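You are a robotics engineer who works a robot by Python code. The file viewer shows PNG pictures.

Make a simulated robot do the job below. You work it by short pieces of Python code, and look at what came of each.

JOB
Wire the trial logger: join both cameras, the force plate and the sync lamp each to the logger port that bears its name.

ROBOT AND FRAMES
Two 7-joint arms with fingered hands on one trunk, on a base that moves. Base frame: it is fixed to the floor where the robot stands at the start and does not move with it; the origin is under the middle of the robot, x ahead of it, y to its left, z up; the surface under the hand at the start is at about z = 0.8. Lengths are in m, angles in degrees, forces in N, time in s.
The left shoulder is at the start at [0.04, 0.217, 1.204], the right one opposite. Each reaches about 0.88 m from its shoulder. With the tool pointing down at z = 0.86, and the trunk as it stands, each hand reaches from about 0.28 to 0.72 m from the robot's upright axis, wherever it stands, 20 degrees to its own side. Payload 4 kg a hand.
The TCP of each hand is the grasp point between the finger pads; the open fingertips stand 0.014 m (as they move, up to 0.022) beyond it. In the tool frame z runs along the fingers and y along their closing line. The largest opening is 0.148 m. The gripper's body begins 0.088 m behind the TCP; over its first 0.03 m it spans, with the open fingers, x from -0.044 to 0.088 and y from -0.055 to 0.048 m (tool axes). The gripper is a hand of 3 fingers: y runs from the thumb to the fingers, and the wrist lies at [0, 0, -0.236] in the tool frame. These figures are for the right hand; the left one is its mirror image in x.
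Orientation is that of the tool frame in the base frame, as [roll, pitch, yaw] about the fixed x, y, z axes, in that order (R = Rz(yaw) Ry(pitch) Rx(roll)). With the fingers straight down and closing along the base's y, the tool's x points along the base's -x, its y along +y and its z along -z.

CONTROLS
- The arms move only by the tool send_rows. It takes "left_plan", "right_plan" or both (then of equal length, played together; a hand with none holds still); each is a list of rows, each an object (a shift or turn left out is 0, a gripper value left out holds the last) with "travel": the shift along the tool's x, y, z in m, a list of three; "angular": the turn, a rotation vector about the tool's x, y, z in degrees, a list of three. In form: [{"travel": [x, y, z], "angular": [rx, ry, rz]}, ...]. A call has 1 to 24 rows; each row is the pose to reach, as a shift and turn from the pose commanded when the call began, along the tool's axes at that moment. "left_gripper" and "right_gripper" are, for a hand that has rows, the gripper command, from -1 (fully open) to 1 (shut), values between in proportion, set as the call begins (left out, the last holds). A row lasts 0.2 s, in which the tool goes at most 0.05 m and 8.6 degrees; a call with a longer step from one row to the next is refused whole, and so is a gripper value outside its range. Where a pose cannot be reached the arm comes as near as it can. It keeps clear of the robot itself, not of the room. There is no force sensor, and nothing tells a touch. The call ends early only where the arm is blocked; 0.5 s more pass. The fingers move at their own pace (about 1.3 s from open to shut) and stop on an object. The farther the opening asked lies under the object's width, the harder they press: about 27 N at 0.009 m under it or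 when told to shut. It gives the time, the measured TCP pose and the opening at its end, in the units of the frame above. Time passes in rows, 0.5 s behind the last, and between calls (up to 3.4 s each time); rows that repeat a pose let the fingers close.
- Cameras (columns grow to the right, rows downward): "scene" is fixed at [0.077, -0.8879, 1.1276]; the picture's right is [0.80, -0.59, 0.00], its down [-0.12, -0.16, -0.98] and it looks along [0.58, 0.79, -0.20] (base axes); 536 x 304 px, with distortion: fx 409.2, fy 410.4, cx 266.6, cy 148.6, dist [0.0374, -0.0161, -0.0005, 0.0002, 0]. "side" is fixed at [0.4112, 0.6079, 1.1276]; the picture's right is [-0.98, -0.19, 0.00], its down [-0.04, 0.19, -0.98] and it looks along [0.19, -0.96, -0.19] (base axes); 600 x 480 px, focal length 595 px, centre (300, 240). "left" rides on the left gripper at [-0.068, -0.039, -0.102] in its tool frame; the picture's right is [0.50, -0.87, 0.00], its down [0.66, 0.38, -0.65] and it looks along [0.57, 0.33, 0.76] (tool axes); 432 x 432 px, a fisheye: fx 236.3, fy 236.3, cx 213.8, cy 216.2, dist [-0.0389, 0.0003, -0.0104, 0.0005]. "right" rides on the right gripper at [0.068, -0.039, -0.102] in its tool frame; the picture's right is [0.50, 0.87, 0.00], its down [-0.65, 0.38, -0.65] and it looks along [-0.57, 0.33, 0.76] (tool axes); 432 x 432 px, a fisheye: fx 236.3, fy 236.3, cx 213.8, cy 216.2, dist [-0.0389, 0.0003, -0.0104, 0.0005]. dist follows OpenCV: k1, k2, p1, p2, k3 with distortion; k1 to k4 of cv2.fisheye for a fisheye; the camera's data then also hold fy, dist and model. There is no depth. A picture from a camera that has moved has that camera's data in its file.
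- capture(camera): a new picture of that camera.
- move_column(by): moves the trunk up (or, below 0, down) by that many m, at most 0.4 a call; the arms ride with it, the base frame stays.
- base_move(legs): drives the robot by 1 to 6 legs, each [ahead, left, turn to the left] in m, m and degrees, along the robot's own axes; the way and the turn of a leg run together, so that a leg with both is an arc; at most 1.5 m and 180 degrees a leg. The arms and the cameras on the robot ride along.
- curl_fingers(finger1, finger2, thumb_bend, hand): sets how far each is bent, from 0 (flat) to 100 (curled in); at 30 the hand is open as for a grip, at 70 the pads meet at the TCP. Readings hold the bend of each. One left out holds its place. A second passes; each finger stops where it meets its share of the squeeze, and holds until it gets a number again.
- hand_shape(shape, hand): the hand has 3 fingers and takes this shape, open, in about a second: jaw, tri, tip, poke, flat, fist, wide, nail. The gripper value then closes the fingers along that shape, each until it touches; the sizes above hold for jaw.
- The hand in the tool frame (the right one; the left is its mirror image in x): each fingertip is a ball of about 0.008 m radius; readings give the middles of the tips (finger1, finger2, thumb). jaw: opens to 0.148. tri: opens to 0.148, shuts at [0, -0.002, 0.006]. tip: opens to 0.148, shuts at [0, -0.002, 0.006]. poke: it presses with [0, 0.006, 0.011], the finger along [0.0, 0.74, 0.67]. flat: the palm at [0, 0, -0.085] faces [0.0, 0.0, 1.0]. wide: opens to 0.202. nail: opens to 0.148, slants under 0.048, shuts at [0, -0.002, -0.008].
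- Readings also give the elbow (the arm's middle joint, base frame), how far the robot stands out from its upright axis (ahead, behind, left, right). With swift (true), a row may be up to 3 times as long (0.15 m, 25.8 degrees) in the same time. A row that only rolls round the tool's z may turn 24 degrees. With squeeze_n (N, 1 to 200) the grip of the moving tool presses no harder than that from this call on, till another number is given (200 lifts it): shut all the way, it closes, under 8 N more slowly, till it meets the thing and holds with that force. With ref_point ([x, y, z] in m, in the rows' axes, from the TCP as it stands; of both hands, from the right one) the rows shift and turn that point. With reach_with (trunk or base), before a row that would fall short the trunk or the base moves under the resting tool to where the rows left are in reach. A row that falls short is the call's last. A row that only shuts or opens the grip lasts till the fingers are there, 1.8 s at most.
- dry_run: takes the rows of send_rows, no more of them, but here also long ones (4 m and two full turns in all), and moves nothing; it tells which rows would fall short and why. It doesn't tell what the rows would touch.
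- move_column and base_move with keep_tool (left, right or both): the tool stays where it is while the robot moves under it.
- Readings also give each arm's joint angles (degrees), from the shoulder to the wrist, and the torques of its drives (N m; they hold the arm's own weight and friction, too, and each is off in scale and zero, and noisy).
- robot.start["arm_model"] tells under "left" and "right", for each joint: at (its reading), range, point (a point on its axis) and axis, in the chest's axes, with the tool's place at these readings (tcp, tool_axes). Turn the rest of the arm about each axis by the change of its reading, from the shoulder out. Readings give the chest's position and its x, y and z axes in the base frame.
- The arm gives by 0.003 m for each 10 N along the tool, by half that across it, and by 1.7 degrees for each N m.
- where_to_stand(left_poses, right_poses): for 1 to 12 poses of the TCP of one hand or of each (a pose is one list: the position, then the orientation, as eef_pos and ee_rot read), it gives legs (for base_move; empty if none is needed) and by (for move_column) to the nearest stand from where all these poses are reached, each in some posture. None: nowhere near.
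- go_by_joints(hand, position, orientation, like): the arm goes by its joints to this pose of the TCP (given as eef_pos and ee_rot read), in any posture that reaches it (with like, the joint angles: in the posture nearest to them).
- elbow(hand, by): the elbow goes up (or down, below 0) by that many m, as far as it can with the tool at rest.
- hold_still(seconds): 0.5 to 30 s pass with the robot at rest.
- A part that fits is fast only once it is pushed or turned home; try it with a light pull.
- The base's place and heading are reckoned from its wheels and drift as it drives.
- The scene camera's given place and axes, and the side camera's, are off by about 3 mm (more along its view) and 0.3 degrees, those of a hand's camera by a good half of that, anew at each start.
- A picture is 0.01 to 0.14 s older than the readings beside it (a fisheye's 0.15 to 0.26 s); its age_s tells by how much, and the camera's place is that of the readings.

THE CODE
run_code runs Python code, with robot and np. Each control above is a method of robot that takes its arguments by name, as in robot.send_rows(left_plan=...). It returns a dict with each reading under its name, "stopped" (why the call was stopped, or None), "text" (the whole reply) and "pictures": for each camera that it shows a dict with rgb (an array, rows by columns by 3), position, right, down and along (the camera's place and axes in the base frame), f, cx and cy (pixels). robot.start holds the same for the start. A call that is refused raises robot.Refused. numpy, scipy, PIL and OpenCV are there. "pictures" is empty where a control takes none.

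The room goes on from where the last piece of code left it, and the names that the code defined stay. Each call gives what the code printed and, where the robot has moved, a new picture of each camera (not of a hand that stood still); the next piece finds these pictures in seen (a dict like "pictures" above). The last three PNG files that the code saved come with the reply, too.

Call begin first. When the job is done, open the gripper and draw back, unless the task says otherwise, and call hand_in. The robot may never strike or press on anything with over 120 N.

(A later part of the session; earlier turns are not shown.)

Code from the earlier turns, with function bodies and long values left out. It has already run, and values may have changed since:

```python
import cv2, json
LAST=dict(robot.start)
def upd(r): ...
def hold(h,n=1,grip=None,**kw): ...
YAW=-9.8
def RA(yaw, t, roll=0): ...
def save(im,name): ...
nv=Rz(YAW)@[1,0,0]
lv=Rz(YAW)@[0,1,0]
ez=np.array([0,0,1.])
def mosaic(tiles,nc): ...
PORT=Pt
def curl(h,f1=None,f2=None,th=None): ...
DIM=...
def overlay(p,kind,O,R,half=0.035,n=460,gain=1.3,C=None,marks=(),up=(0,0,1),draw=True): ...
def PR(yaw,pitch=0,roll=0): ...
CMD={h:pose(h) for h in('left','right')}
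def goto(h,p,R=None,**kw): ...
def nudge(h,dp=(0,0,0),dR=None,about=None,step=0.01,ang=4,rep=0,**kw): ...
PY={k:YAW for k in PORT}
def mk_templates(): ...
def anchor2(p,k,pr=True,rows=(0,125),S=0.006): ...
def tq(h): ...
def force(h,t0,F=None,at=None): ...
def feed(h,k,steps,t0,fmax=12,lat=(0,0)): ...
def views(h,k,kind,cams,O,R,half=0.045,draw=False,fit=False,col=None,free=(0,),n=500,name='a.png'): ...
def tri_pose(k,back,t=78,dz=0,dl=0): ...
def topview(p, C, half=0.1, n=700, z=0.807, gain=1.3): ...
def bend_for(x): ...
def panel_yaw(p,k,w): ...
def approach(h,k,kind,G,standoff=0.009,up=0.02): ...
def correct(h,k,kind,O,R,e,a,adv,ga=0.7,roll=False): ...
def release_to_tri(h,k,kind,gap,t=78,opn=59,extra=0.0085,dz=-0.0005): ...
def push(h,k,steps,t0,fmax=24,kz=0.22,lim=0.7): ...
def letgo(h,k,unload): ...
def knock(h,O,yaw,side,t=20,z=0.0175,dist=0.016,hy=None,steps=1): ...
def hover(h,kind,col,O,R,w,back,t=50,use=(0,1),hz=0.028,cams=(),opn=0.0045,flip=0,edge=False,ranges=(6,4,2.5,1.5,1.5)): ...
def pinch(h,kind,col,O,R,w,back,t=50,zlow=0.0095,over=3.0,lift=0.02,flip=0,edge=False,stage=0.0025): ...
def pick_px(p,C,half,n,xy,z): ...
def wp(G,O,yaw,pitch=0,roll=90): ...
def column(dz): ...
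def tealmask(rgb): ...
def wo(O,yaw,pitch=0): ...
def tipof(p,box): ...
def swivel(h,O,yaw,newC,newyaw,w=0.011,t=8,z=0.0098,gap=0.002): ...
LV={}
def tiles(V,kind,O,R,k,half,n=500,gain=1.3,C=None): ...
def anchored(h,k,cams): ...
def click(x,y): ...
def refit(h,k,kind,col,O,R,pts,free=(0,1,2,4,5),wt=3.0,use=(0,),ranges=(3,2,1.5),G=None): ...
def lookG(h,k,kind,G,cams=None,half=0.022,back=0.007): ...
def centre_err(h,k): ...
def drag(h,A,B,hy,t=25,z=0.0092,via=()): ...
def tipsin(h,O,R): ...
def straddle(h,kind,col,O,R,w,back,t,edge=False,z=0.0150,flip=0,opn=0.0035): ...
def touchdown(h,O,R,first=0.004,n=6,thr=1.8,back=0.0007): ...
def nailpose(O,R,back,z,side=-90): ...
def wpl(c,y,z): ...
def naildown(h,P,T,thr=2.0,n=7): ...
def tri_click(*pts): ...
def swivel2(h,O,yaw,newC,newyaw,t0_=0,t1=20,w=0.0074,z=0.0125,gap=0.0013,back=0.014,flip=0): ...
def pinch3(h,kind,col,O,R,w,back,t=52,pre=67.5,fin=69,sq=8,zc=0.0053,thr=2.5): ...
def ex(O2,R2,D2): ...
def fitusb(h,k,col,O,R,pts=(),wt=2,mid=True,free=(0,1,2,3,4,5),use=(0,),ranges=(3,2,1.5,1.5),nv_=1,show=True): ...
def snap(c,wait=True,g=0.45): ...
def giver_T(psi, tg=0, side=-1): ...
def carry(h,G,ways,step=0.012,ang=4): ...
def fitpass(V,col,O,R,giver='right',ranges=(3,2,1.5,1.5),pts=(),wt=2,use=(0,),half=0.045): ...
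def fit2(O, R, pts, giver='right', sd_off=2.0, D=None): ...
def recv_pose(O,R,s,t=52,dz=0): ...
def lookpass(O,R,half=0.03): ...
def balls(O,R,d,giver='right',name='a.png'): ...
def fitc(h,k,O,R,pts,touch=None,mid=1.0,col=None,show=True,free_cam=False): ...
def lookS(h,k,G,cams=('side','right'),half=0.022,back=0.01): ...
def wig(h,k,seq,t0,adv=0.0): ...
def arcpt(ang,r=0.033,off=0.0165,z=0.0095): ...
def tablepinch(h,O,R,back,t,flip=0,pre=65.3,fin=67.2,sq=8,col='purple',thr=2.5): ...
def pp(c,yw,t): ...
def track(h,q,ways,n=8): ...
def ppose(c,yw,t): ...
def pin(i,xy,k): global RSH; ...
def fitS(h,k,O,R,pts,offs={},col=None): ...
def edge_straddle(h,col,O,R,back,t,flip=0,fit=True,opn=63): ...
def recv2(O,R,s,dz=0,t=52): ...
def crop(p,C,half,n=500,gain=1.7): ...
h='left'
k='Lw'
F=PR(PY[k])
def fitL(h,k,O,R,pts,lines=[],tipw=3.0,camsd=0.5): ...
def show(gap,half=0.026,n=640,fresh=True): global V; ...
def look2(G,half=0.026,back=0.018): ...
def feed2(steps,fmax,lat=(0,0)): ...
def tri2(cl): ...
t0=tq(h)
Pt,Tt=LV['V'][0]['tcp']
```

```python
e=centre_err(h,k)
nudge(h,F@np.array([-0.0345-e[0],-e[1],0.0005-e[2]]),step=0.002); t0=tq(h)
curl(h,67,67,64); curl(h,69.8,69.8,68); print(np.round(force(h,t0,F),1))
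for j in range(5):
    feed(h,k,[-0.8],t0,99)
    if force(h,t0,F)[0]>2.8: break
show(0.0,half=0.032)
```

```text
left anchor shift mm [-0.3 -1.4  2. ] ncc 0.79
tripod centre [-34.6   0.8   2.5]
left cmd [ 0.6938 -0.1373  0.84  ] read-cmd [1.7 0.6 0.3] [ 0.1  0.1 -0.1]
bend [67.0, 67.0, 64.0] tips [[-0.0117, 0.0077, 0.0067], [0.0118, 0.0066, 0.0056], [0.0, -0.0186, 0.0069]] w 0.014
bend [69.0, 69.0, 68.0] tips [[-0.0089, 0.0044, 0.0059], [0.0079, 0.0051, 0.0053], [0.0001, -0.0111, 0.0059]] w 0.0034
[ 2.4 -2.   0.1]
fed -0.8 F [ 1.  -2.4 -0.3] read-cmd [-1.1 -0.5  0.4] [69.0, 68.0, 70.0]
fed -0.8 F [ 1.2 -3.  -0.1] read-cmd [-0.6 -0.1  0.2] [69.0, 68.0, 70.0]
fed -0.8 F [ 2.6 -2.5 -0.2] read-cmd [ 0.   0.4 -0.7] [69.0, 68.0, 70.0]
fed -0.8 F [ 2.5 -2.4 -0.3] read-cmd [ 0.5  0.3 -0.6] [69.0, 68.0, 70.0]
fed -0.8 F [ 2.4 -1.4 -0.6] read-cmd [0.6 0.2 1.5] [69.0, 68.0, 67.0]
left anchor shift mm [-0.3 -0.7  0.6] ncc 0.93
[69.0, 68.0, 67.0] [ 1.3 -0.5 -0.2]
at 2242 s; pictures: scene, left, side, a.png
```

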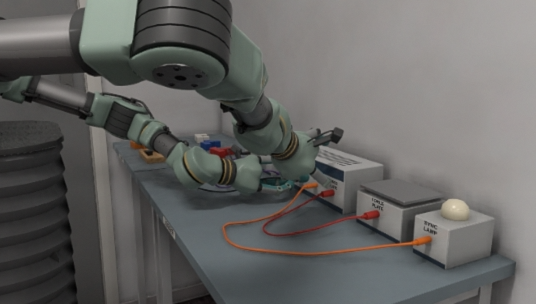

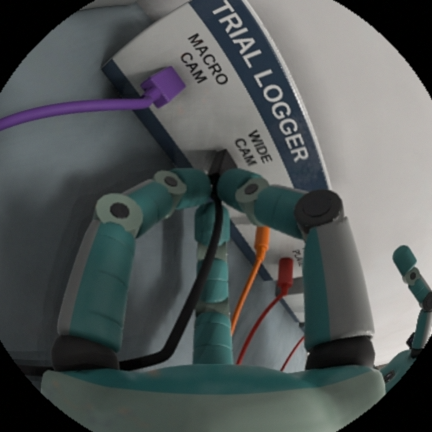

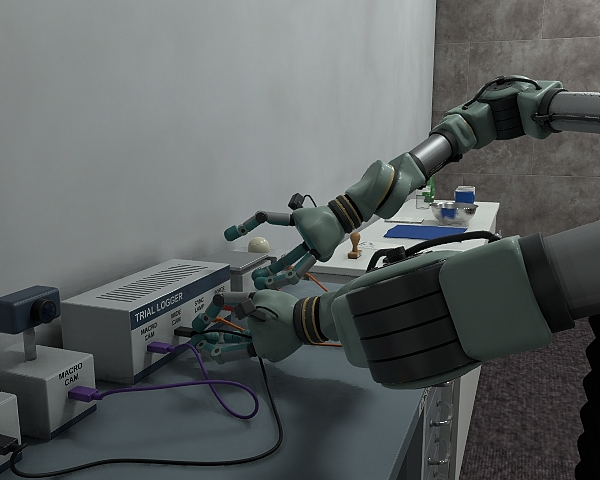

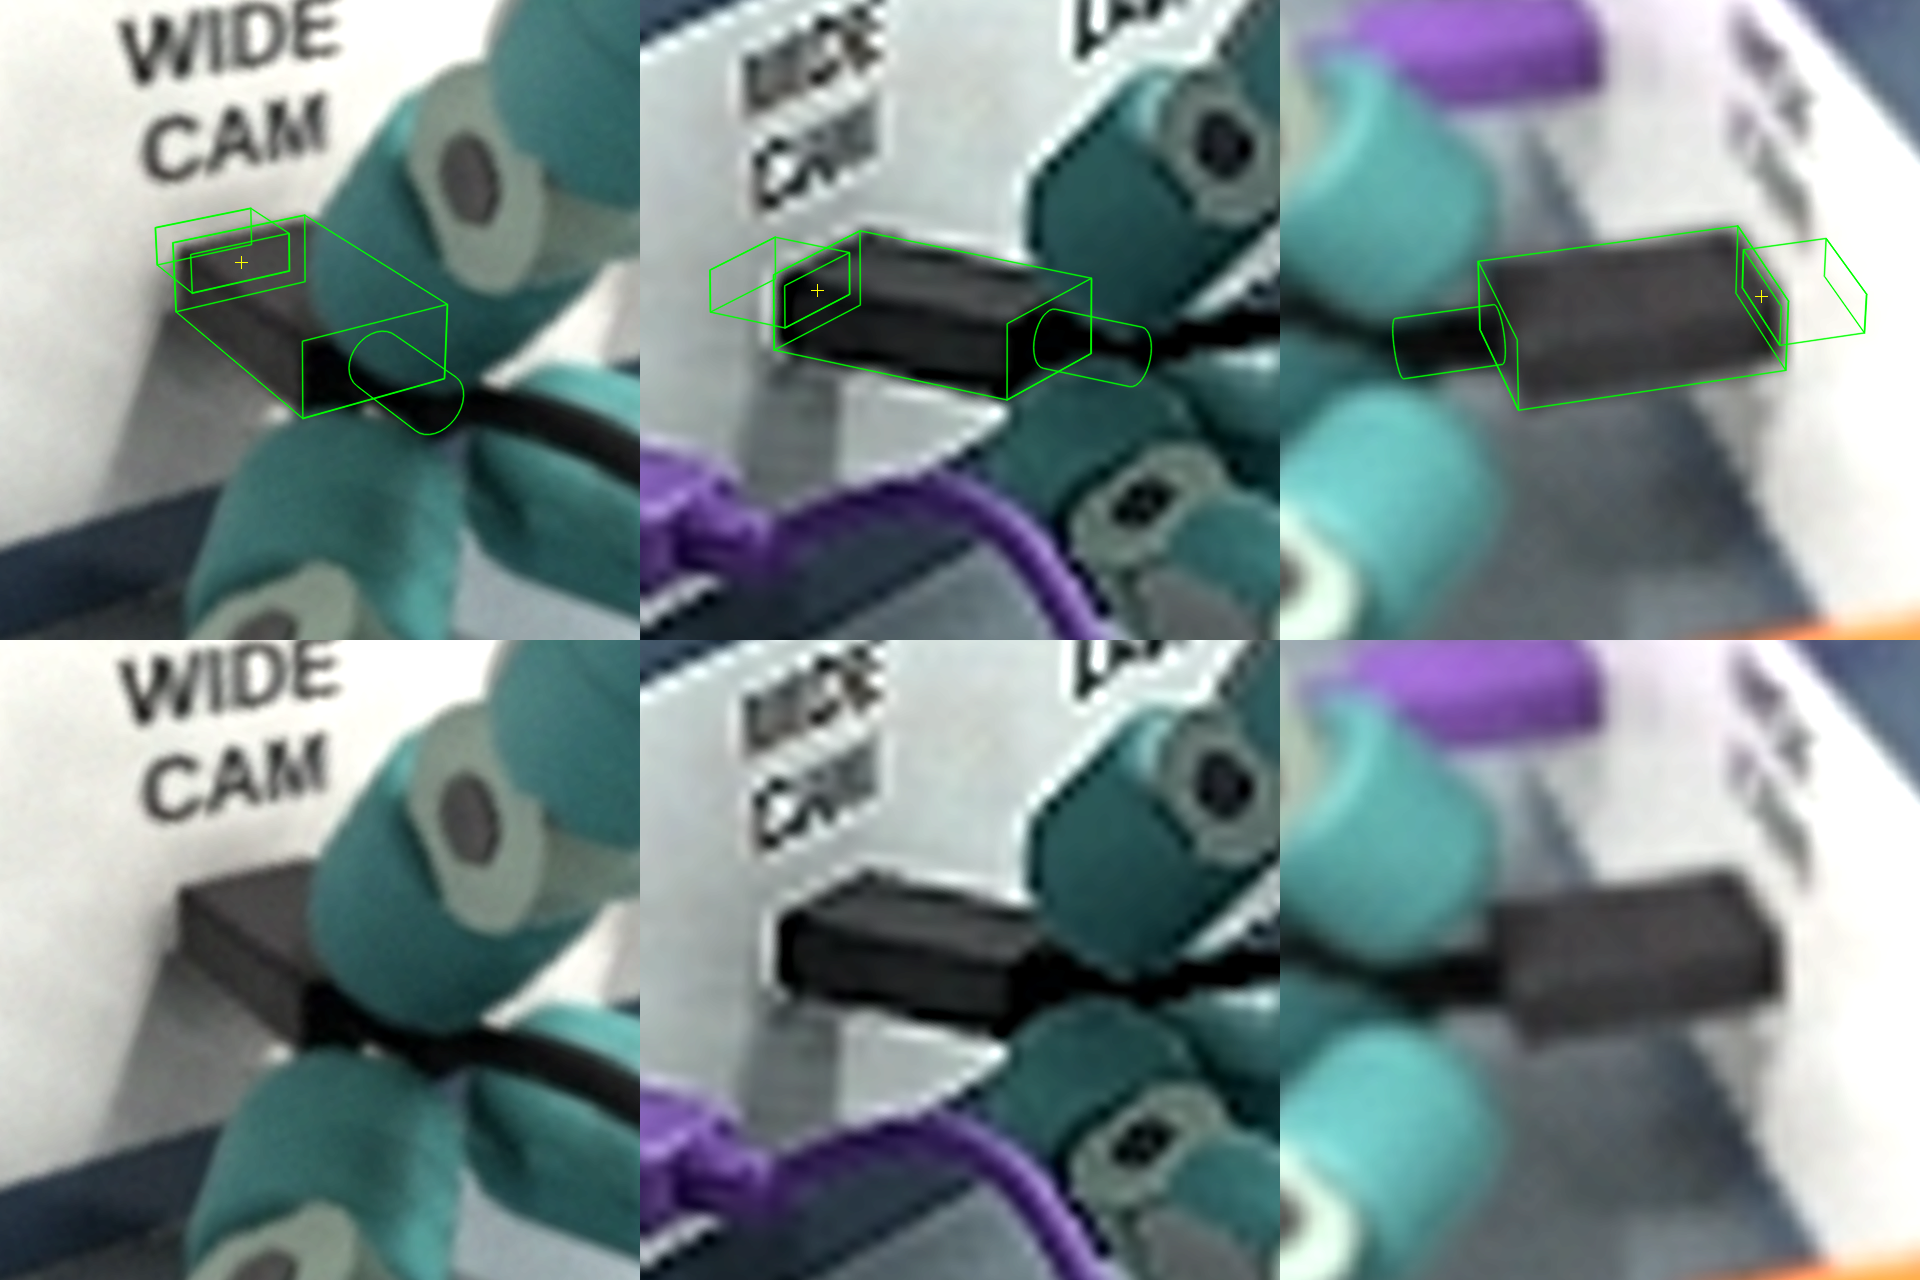

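```python
curl(h,65,65,63); curl(h,59,59,55)
nudge(h,-nv*0.006+ez*0.022,step=0.006)
goto(h,CMD[h][0]+ez*0.04-nv*0.02,RA(YAW,58),step=0.012)
show(0.0,half=0.05)
```

```text
bend [65.0, 65.0, 63.0] tips [[-0.016, 0.009, 0.0055], [0.0149, 0.0089, 0.0059], [-0.0006, -0.021, 0.0059]] w 0.0183
bend [59.0, 59.0, 55.0] tips [[-0.0234, 0.0143, 0.0062], [0.0248, 0.0128, 0.0059], [0.0002, -0.0357, 0.006]] w 0.0407
left cmd [ 0.6841 -0.1355  0.8621] read-cmd [1.3 1.2 0.9] [ 0.2 -0.  -0.1]
left cmd [ 0.6646 -0.132   0.9022] read-cmd [1.4 0.2 0.9] [0.  0.2 0. ]
left anchor shift mm [-0.9 -2.1  0.6] ncc 0.85
[59.0, 59.0, 55.0] [-0.4 -0.3  0. ]
at 2247 s; pictures: scene, left, side, a.png
```

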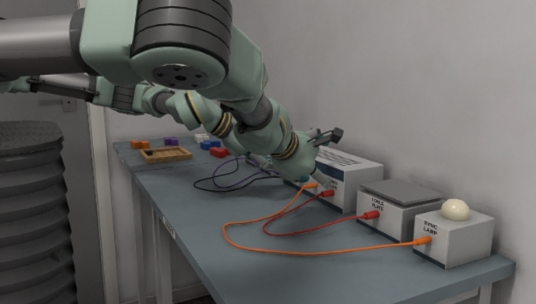

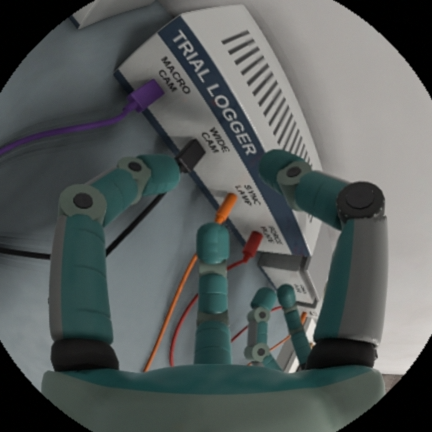

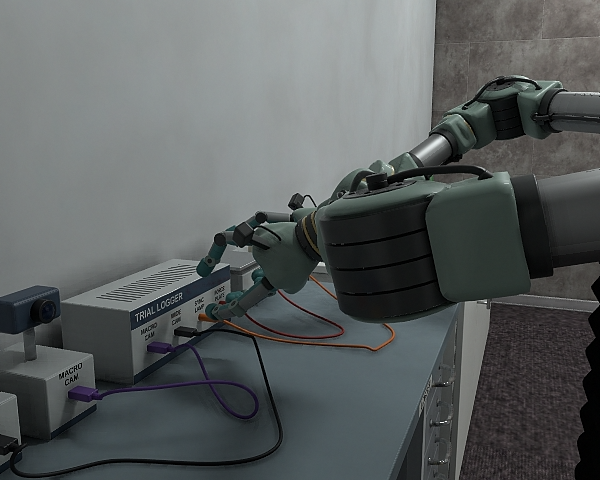

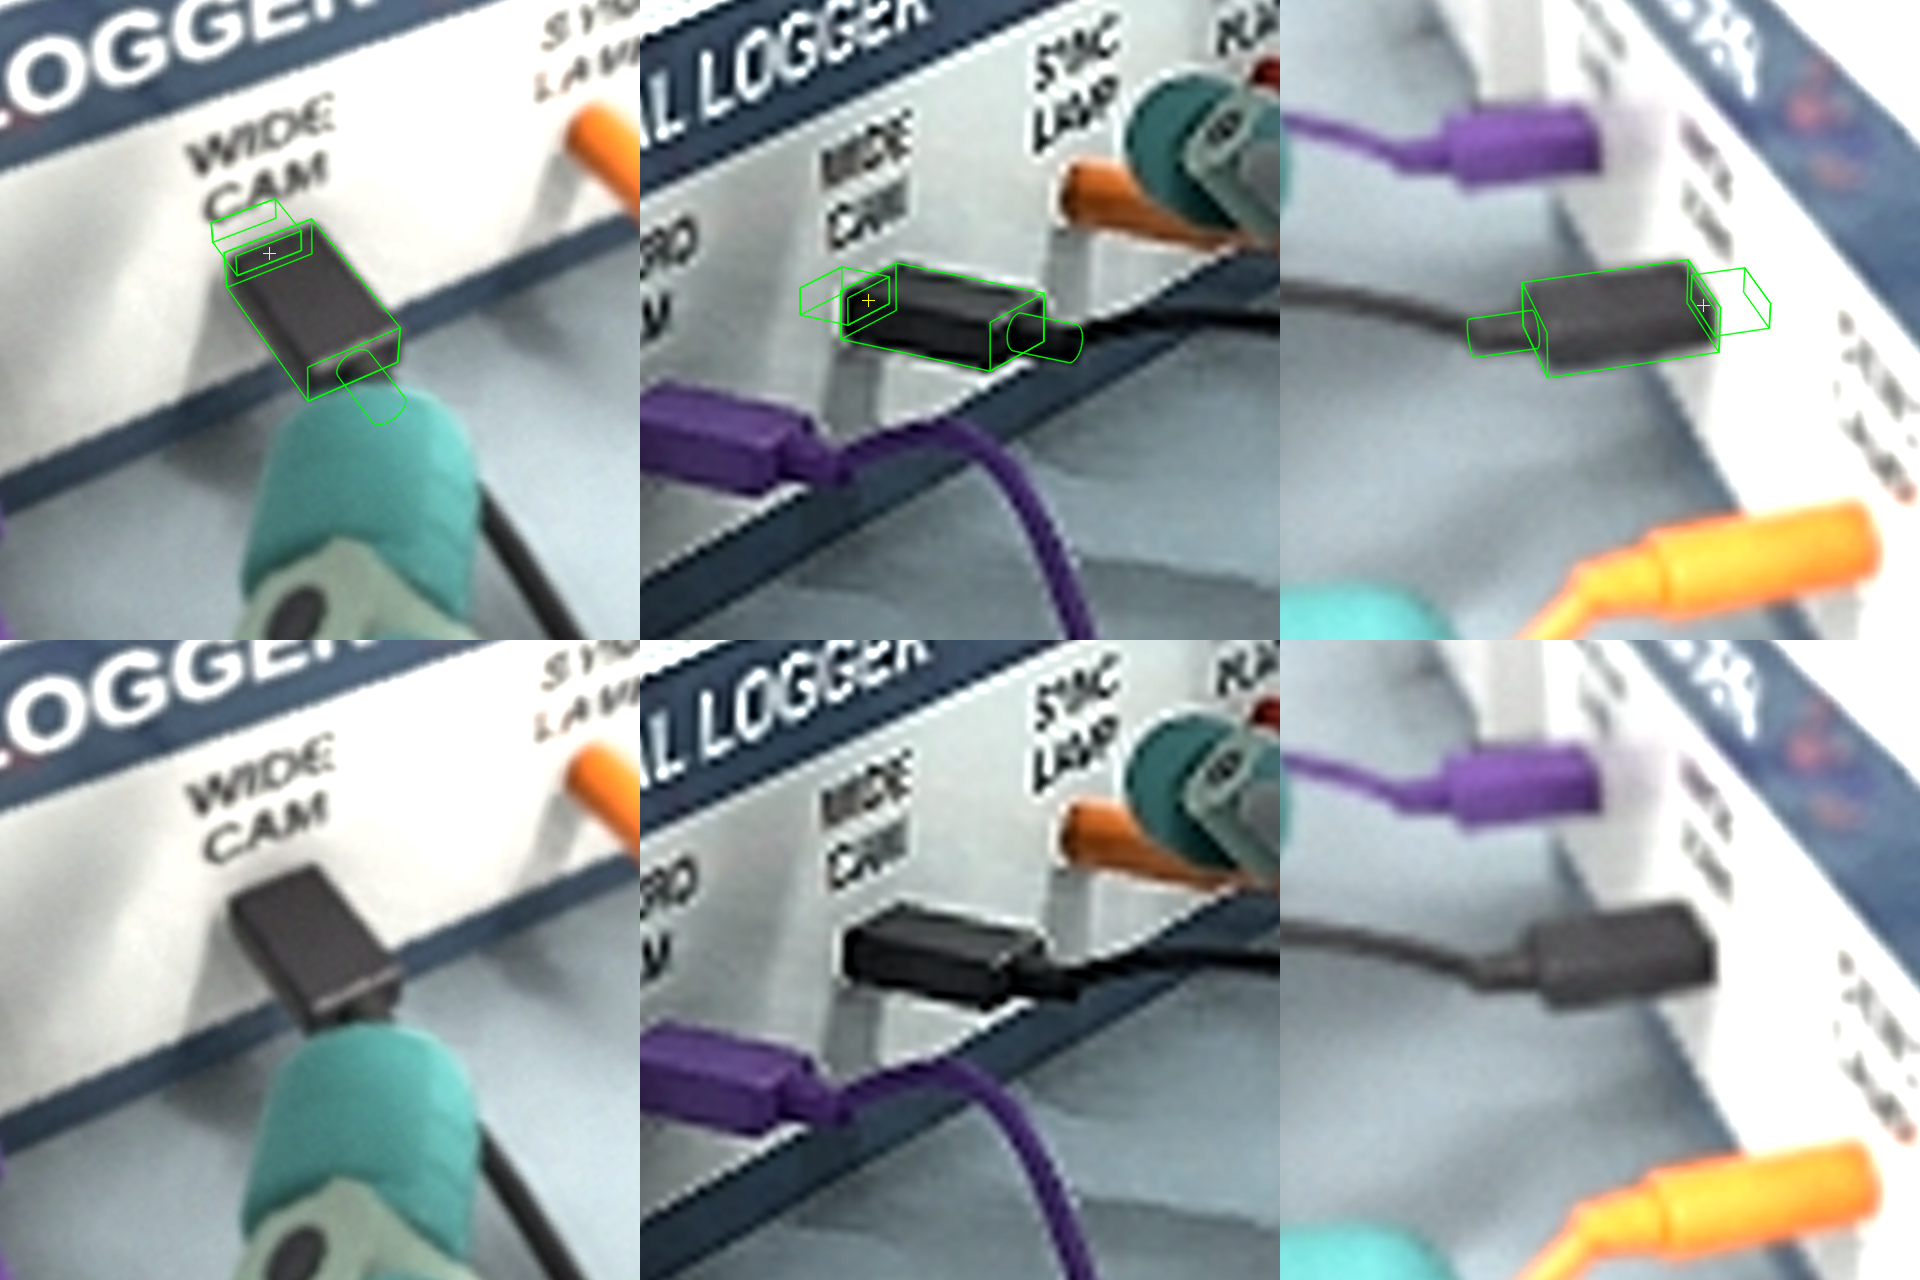

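```python
print(DIM)
KIND={'Lm':'usb','Lw':'usb','Dm':'usb','Dw':'usb'}
def tile(q,kk,kind,half=0.04,n=420):
    Fk=PR(PY[kk]); return [overlay(q,kind,PORT[kk],Fk,half,n,C=PORT[kk]-Fk[:,0]*0.012+ez*0.006,draw=d,gain=1.3) for d in (True,False)]
ims=[]
for kk,dy in (('Lm',0.0),('Dm',0.0),('Dw',0.0)):
    goto('left',PORT[kk]-nv*0.085+lv*dy+ez*0.075,RA(YAW,52),step=0.02)
    ims+=tile(anchor2(snap('left',g=0.3),kk),kk,'usb')
    ims+=tile(anchor2(snap('side',wait=False),kk),kk,'usb')
save(mosaic(ims,4),'a.png')
```

```text
{'red': {'r': 0.007, 'L': 0.028, 'pr': 0.0032, 'pl': 0.028, 'br': 0.003, 'bl': 0.01}, 'orange': {'r': 0.0053, 'L': 0.028, 'pr': 0.00175, 'pl': 0.014, 'br': 0.0035, 'bl': 0.01}, 'usb': {'w': 0.016, 'h': 0.008, 'L': 0.0275, 'pw': 0.012, 'ph': 0.0045, 'pl': 0.009, 'br': 0.003, 'bl': 0.01}}
left cmd [ 0.66   -0.0678  0.9154] read-cmd [-0.2  0.   1. ] [ 0.1 -0.1 -0.3]
left anchor shift mm [ 0.  -0.8  0.5] ncc 0.87
left cmd [0.6843 0.075  0.9154] read-cmd [ 0.9  0.5 -0.9] [-0.  -0.1 -0.3]
left anchor shift mm [ 0.1 -0.4  0.3] ncc 0.92
left cmd [0.7028 0.1841 0.9157] read-cmd [ 0.2  0.6 -1.2] [-0.  -0.2 -0.3]
left anchor shift mm [-0.1  0.8 -0.6] ncc 0.90
at 2254 s; pictures: scene, left, side, a.png
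```

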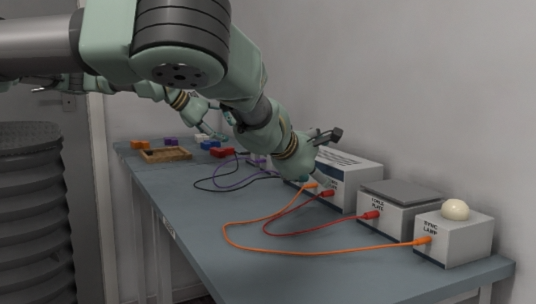

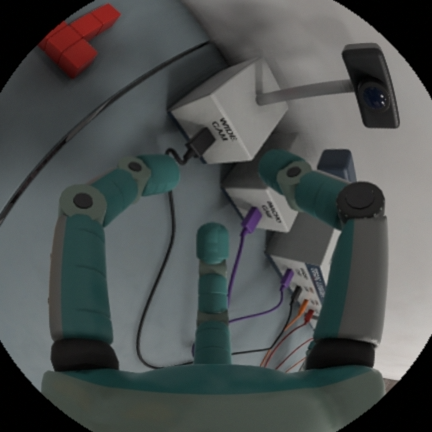

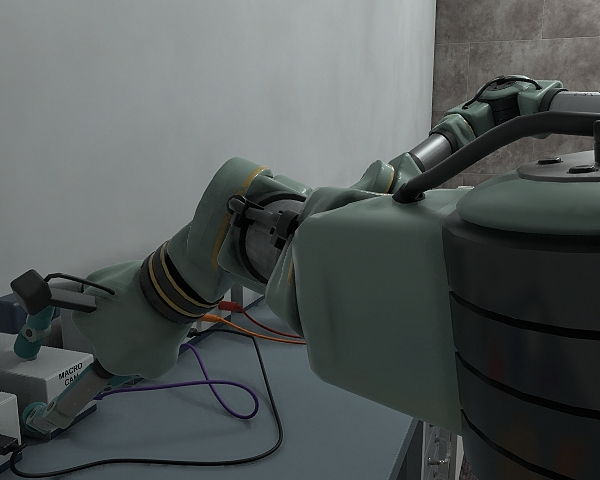

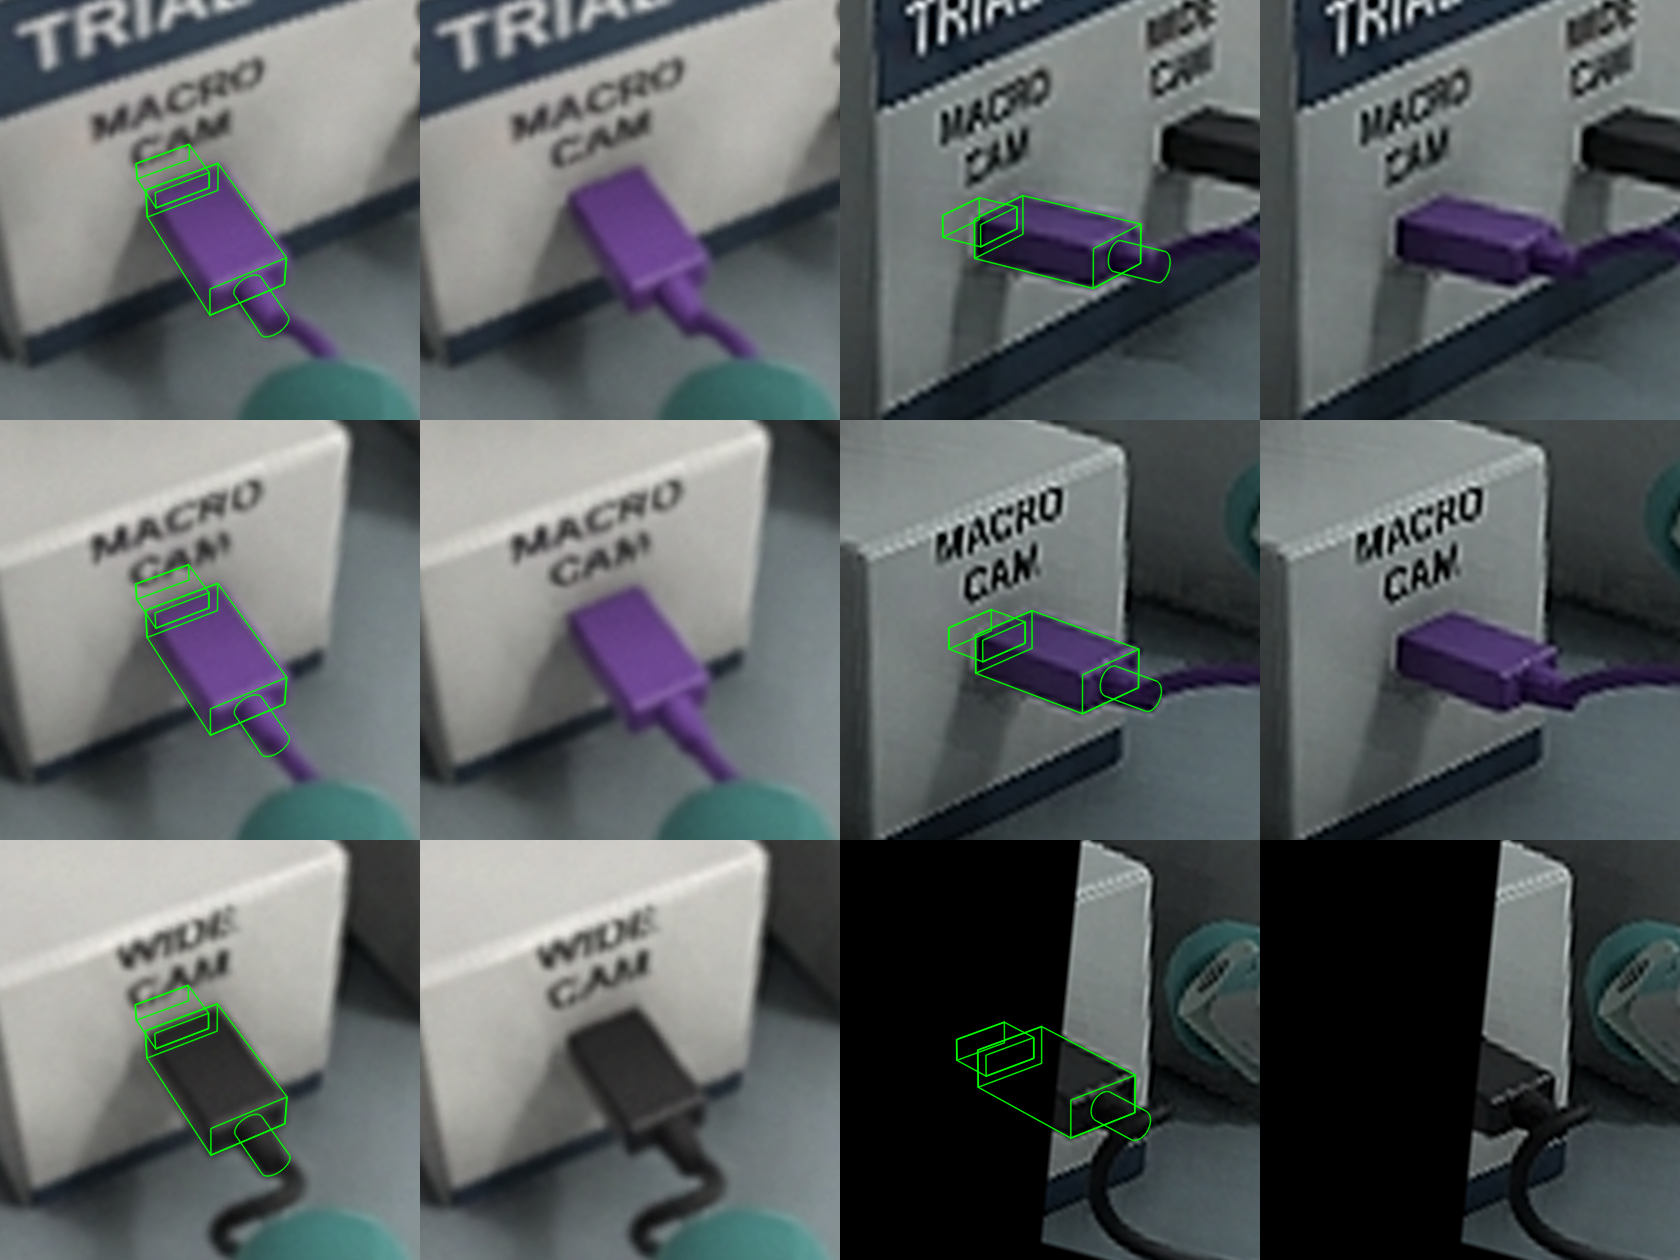

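```python
goto('left',(0.62,0.16,0.96),RA(-25,50),step=0.02)
goto('left',(0.52,0.14,1.02),RA(-35,45),step=0.02)
curl('right',55,55,45)
ims=[]
for kk,kind in (('Ls','orange'),('Lf','red'),('Df','red'),('Ds','orange')):
    goto('right',PORT[kk]-nv*0.09-lv*0.005+ez*0.08,RA(YAW+8,52),step=0.02)
    ims+=tile(anchor2(snap('right',g=0.3),kk),kk,kind,half=0.045,n=380)
    ims+=tile(anchor2(snap('side' if kk[0]=='L' else 'scene',wait=False),kk),kk,kind,half=0.045,n=380)
save(mosaic(ims,4),'a.png'); print(LAST['right_elbow'],LAST['left_elbow'])
```

```text
left cmd [0.6198 0.16   0.9599] read-cmd [-1.4  0.3 -0.7] [-0.2 -0.   0.2]
left cmd [0.5198 0.1399 1.0198] read-cmd [-1.1 -0.7 -1.1] [-0.  -0.2  0.1]
bend [55.0, 55.0, 45.0] tips [[0.0305, 0.0177, 0.0055], [-0.0307, 0.0176, 0.0063], [0.0, -0.0543, 0.0049]] w 0.0635
right cmd [ 0.6323 -0.1985  0.9206] read-cmd [-0.8 -0.5  1. ] [-0.1  0.1 -0.1]
right anchor shift mm [-0.  -0.2 -0.1] ncc 0.89
right cmd [ 0.6222 -0.2618  0.921 ] read-cmd [ 1.  -1.   2.4] [-0.1  0.   0.1]
right anchor shift mm [ 0.  -0.2 -0. ] ncc 0.90
right cmd [ 0.5971 -0.4033  0.9198] read-cmd [-1.5  1.5 -1.2] [-0.1  0.1 -0. ]
right anchor shift mm [-1.4 -0.1 -1.4] ncc 0.91
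right cmd [ 0.5767 -0.5272  0.9195] read-cmd [ 0.3  0.9 -1. ] [0.  0.1 0. ]
right anchor shift mm [-0.9 -1.5 -1.4] ncc 0.89
[0.1267, -0.566, 1.1515] [0.2892, 0.4994, 1.1513]
at 2269 s; pictures: scene, right, left, side, a.png
```

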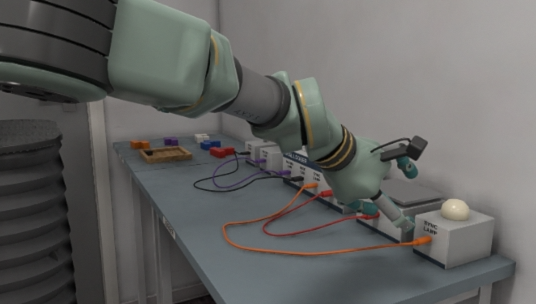

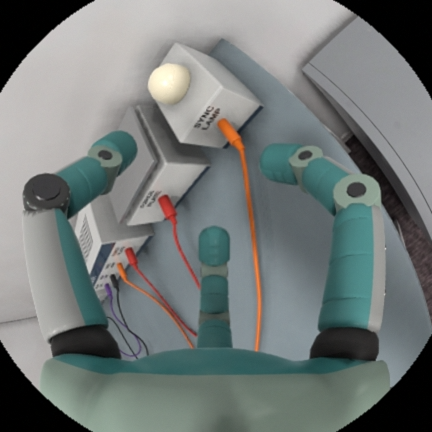

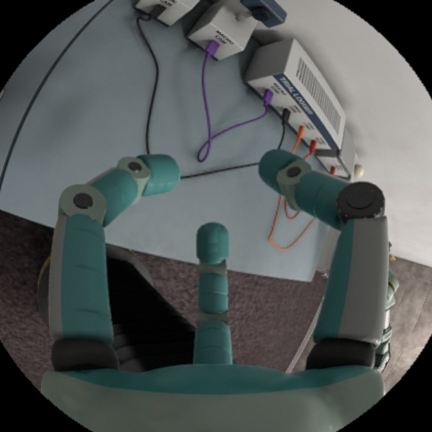

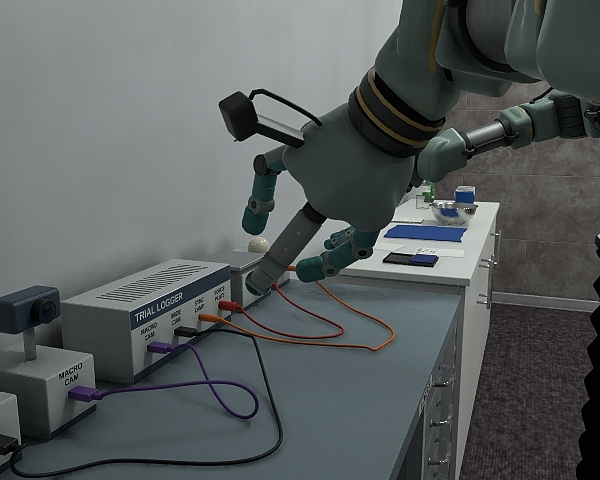

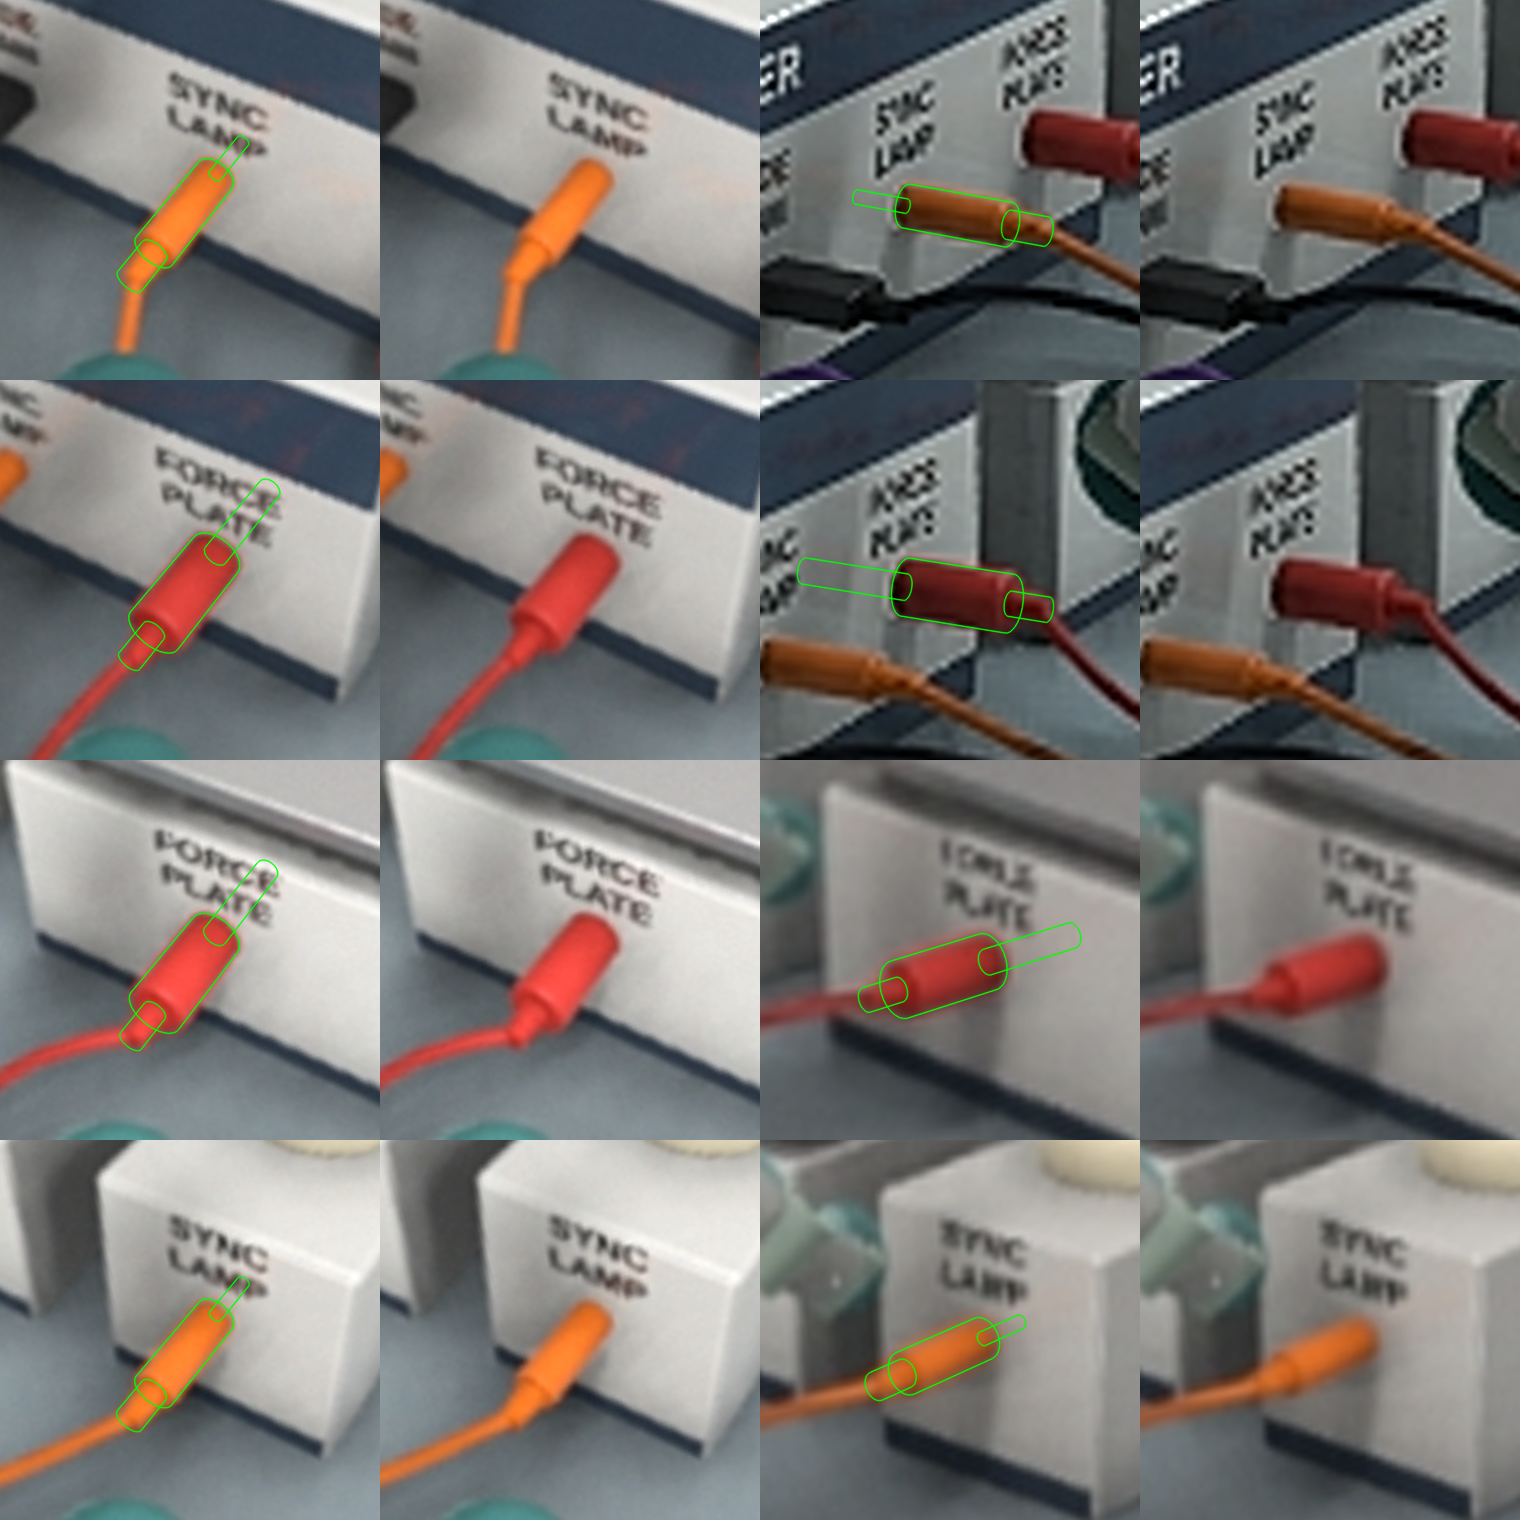

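```python
goto('right',(0.54,-0.48,0.99),RA(0,48),step=0.02)
goto('right',(0.49,-0.33,1.05),RA(10,42),step=0.02)
goto('left',(0.52,0.10,1.06),RA(-28,42),step=0.02)
for hh in ('left','right'):
    upd(robot.hand_shape(shape='jaw',hand=hh)); hold(hh,2,grip=-1)
upd(robot.hold_still(seconds=3))
print(LAST['left_eef_pos'],LAST['right_eef_pos'],LAST['left_grip_width'],LAST['right_grip_width'],LAST['left_elbow'],LAST['right_elbow'])
s0=robot.start['pictures']
a=[cv2.resize(x,None,fx=1.7,fy=1.7,interpolation=cv2.INTER_CUBIC) for x in (s0['scene']['rgb'],robot.capture(camera='scene')['pictures']['scene']['rgb'])]
save(np.hstack(a),'a.png')
save(np.hstack([s0['side']['rgb'],robot.capture(camera='side')['pictures']['side']['rgb']]),'b.png')
```

```text
right cmd [ 0.5397 -0.4799  0.9895] read-cmd [-1.8  0.6 -2.8] [ 0.2 -0.3  0.2]
right cmd [ 0.49   -0.3298  1.05  ] read-cmd [ 0.2  1.1 -0.2] [0.2 0.  0. ]
left cmd [0.5202 0.1001 1.0601] read-cmd [1.4 0.4 0.9] [ 0.1 -0.  -0.1]
[0.5214, 0.1004, 1.0608] [0.4902, -0.3294, 1.0495] 0.148 0.1473 [0.3333, 0.4498, 1.1986] [0.1278, -0.5472, 1.2376]
at 2280 s; pictures: scene, right, left, side, a.png, b.png
```

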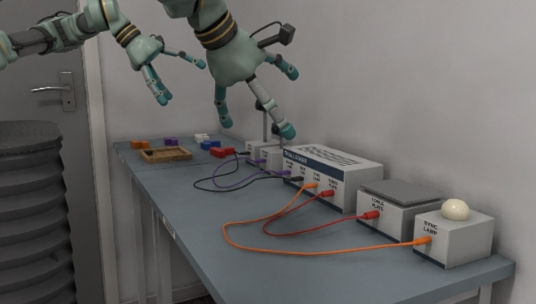

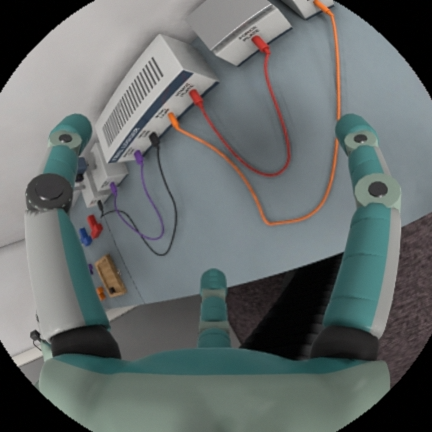

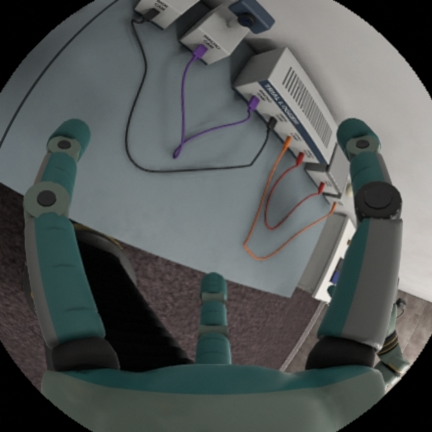

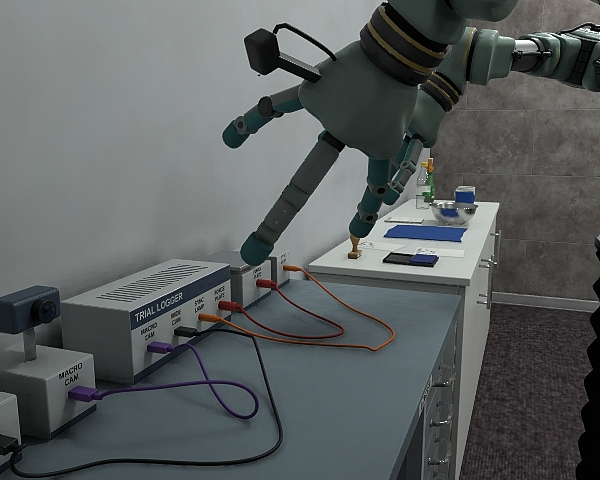

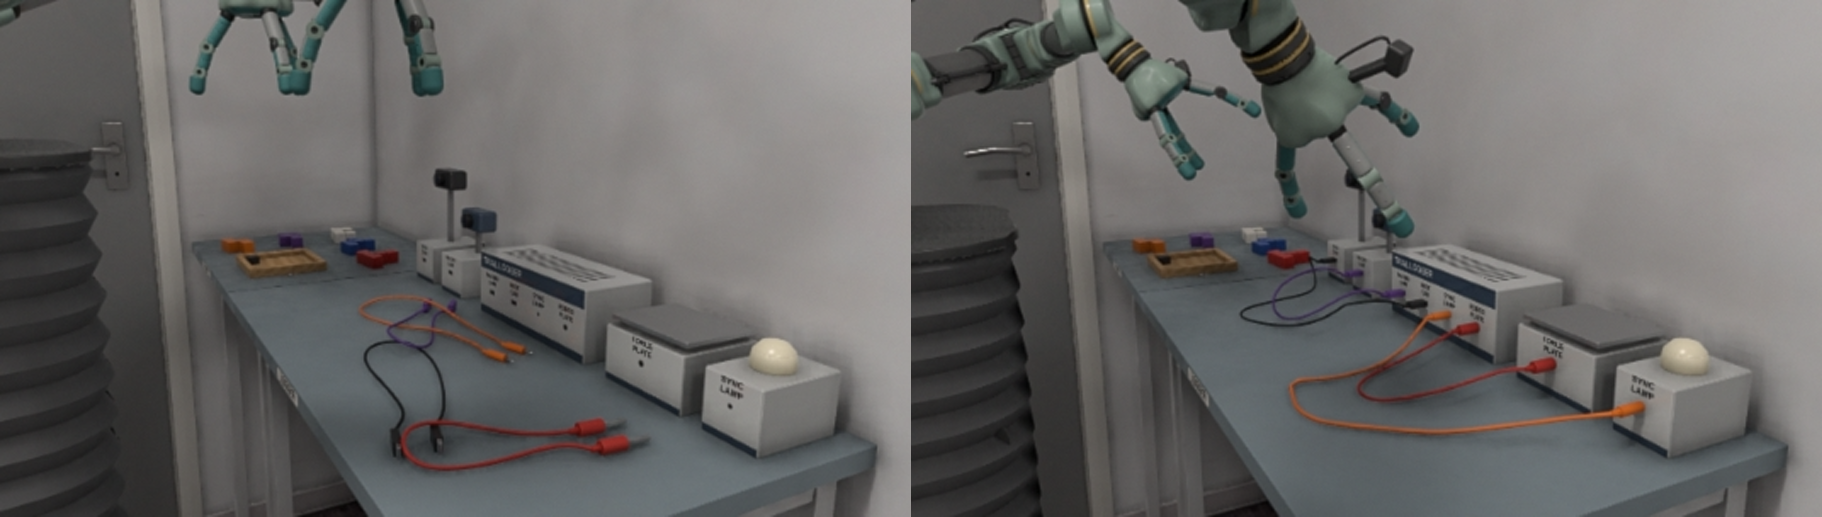

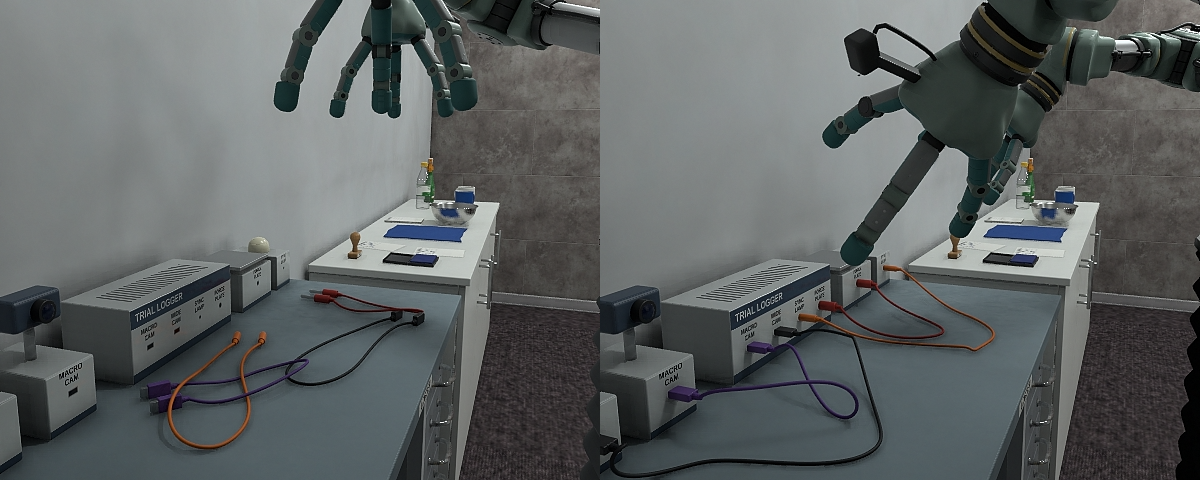

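Request:
hand_in()

```text
Handed in.
```

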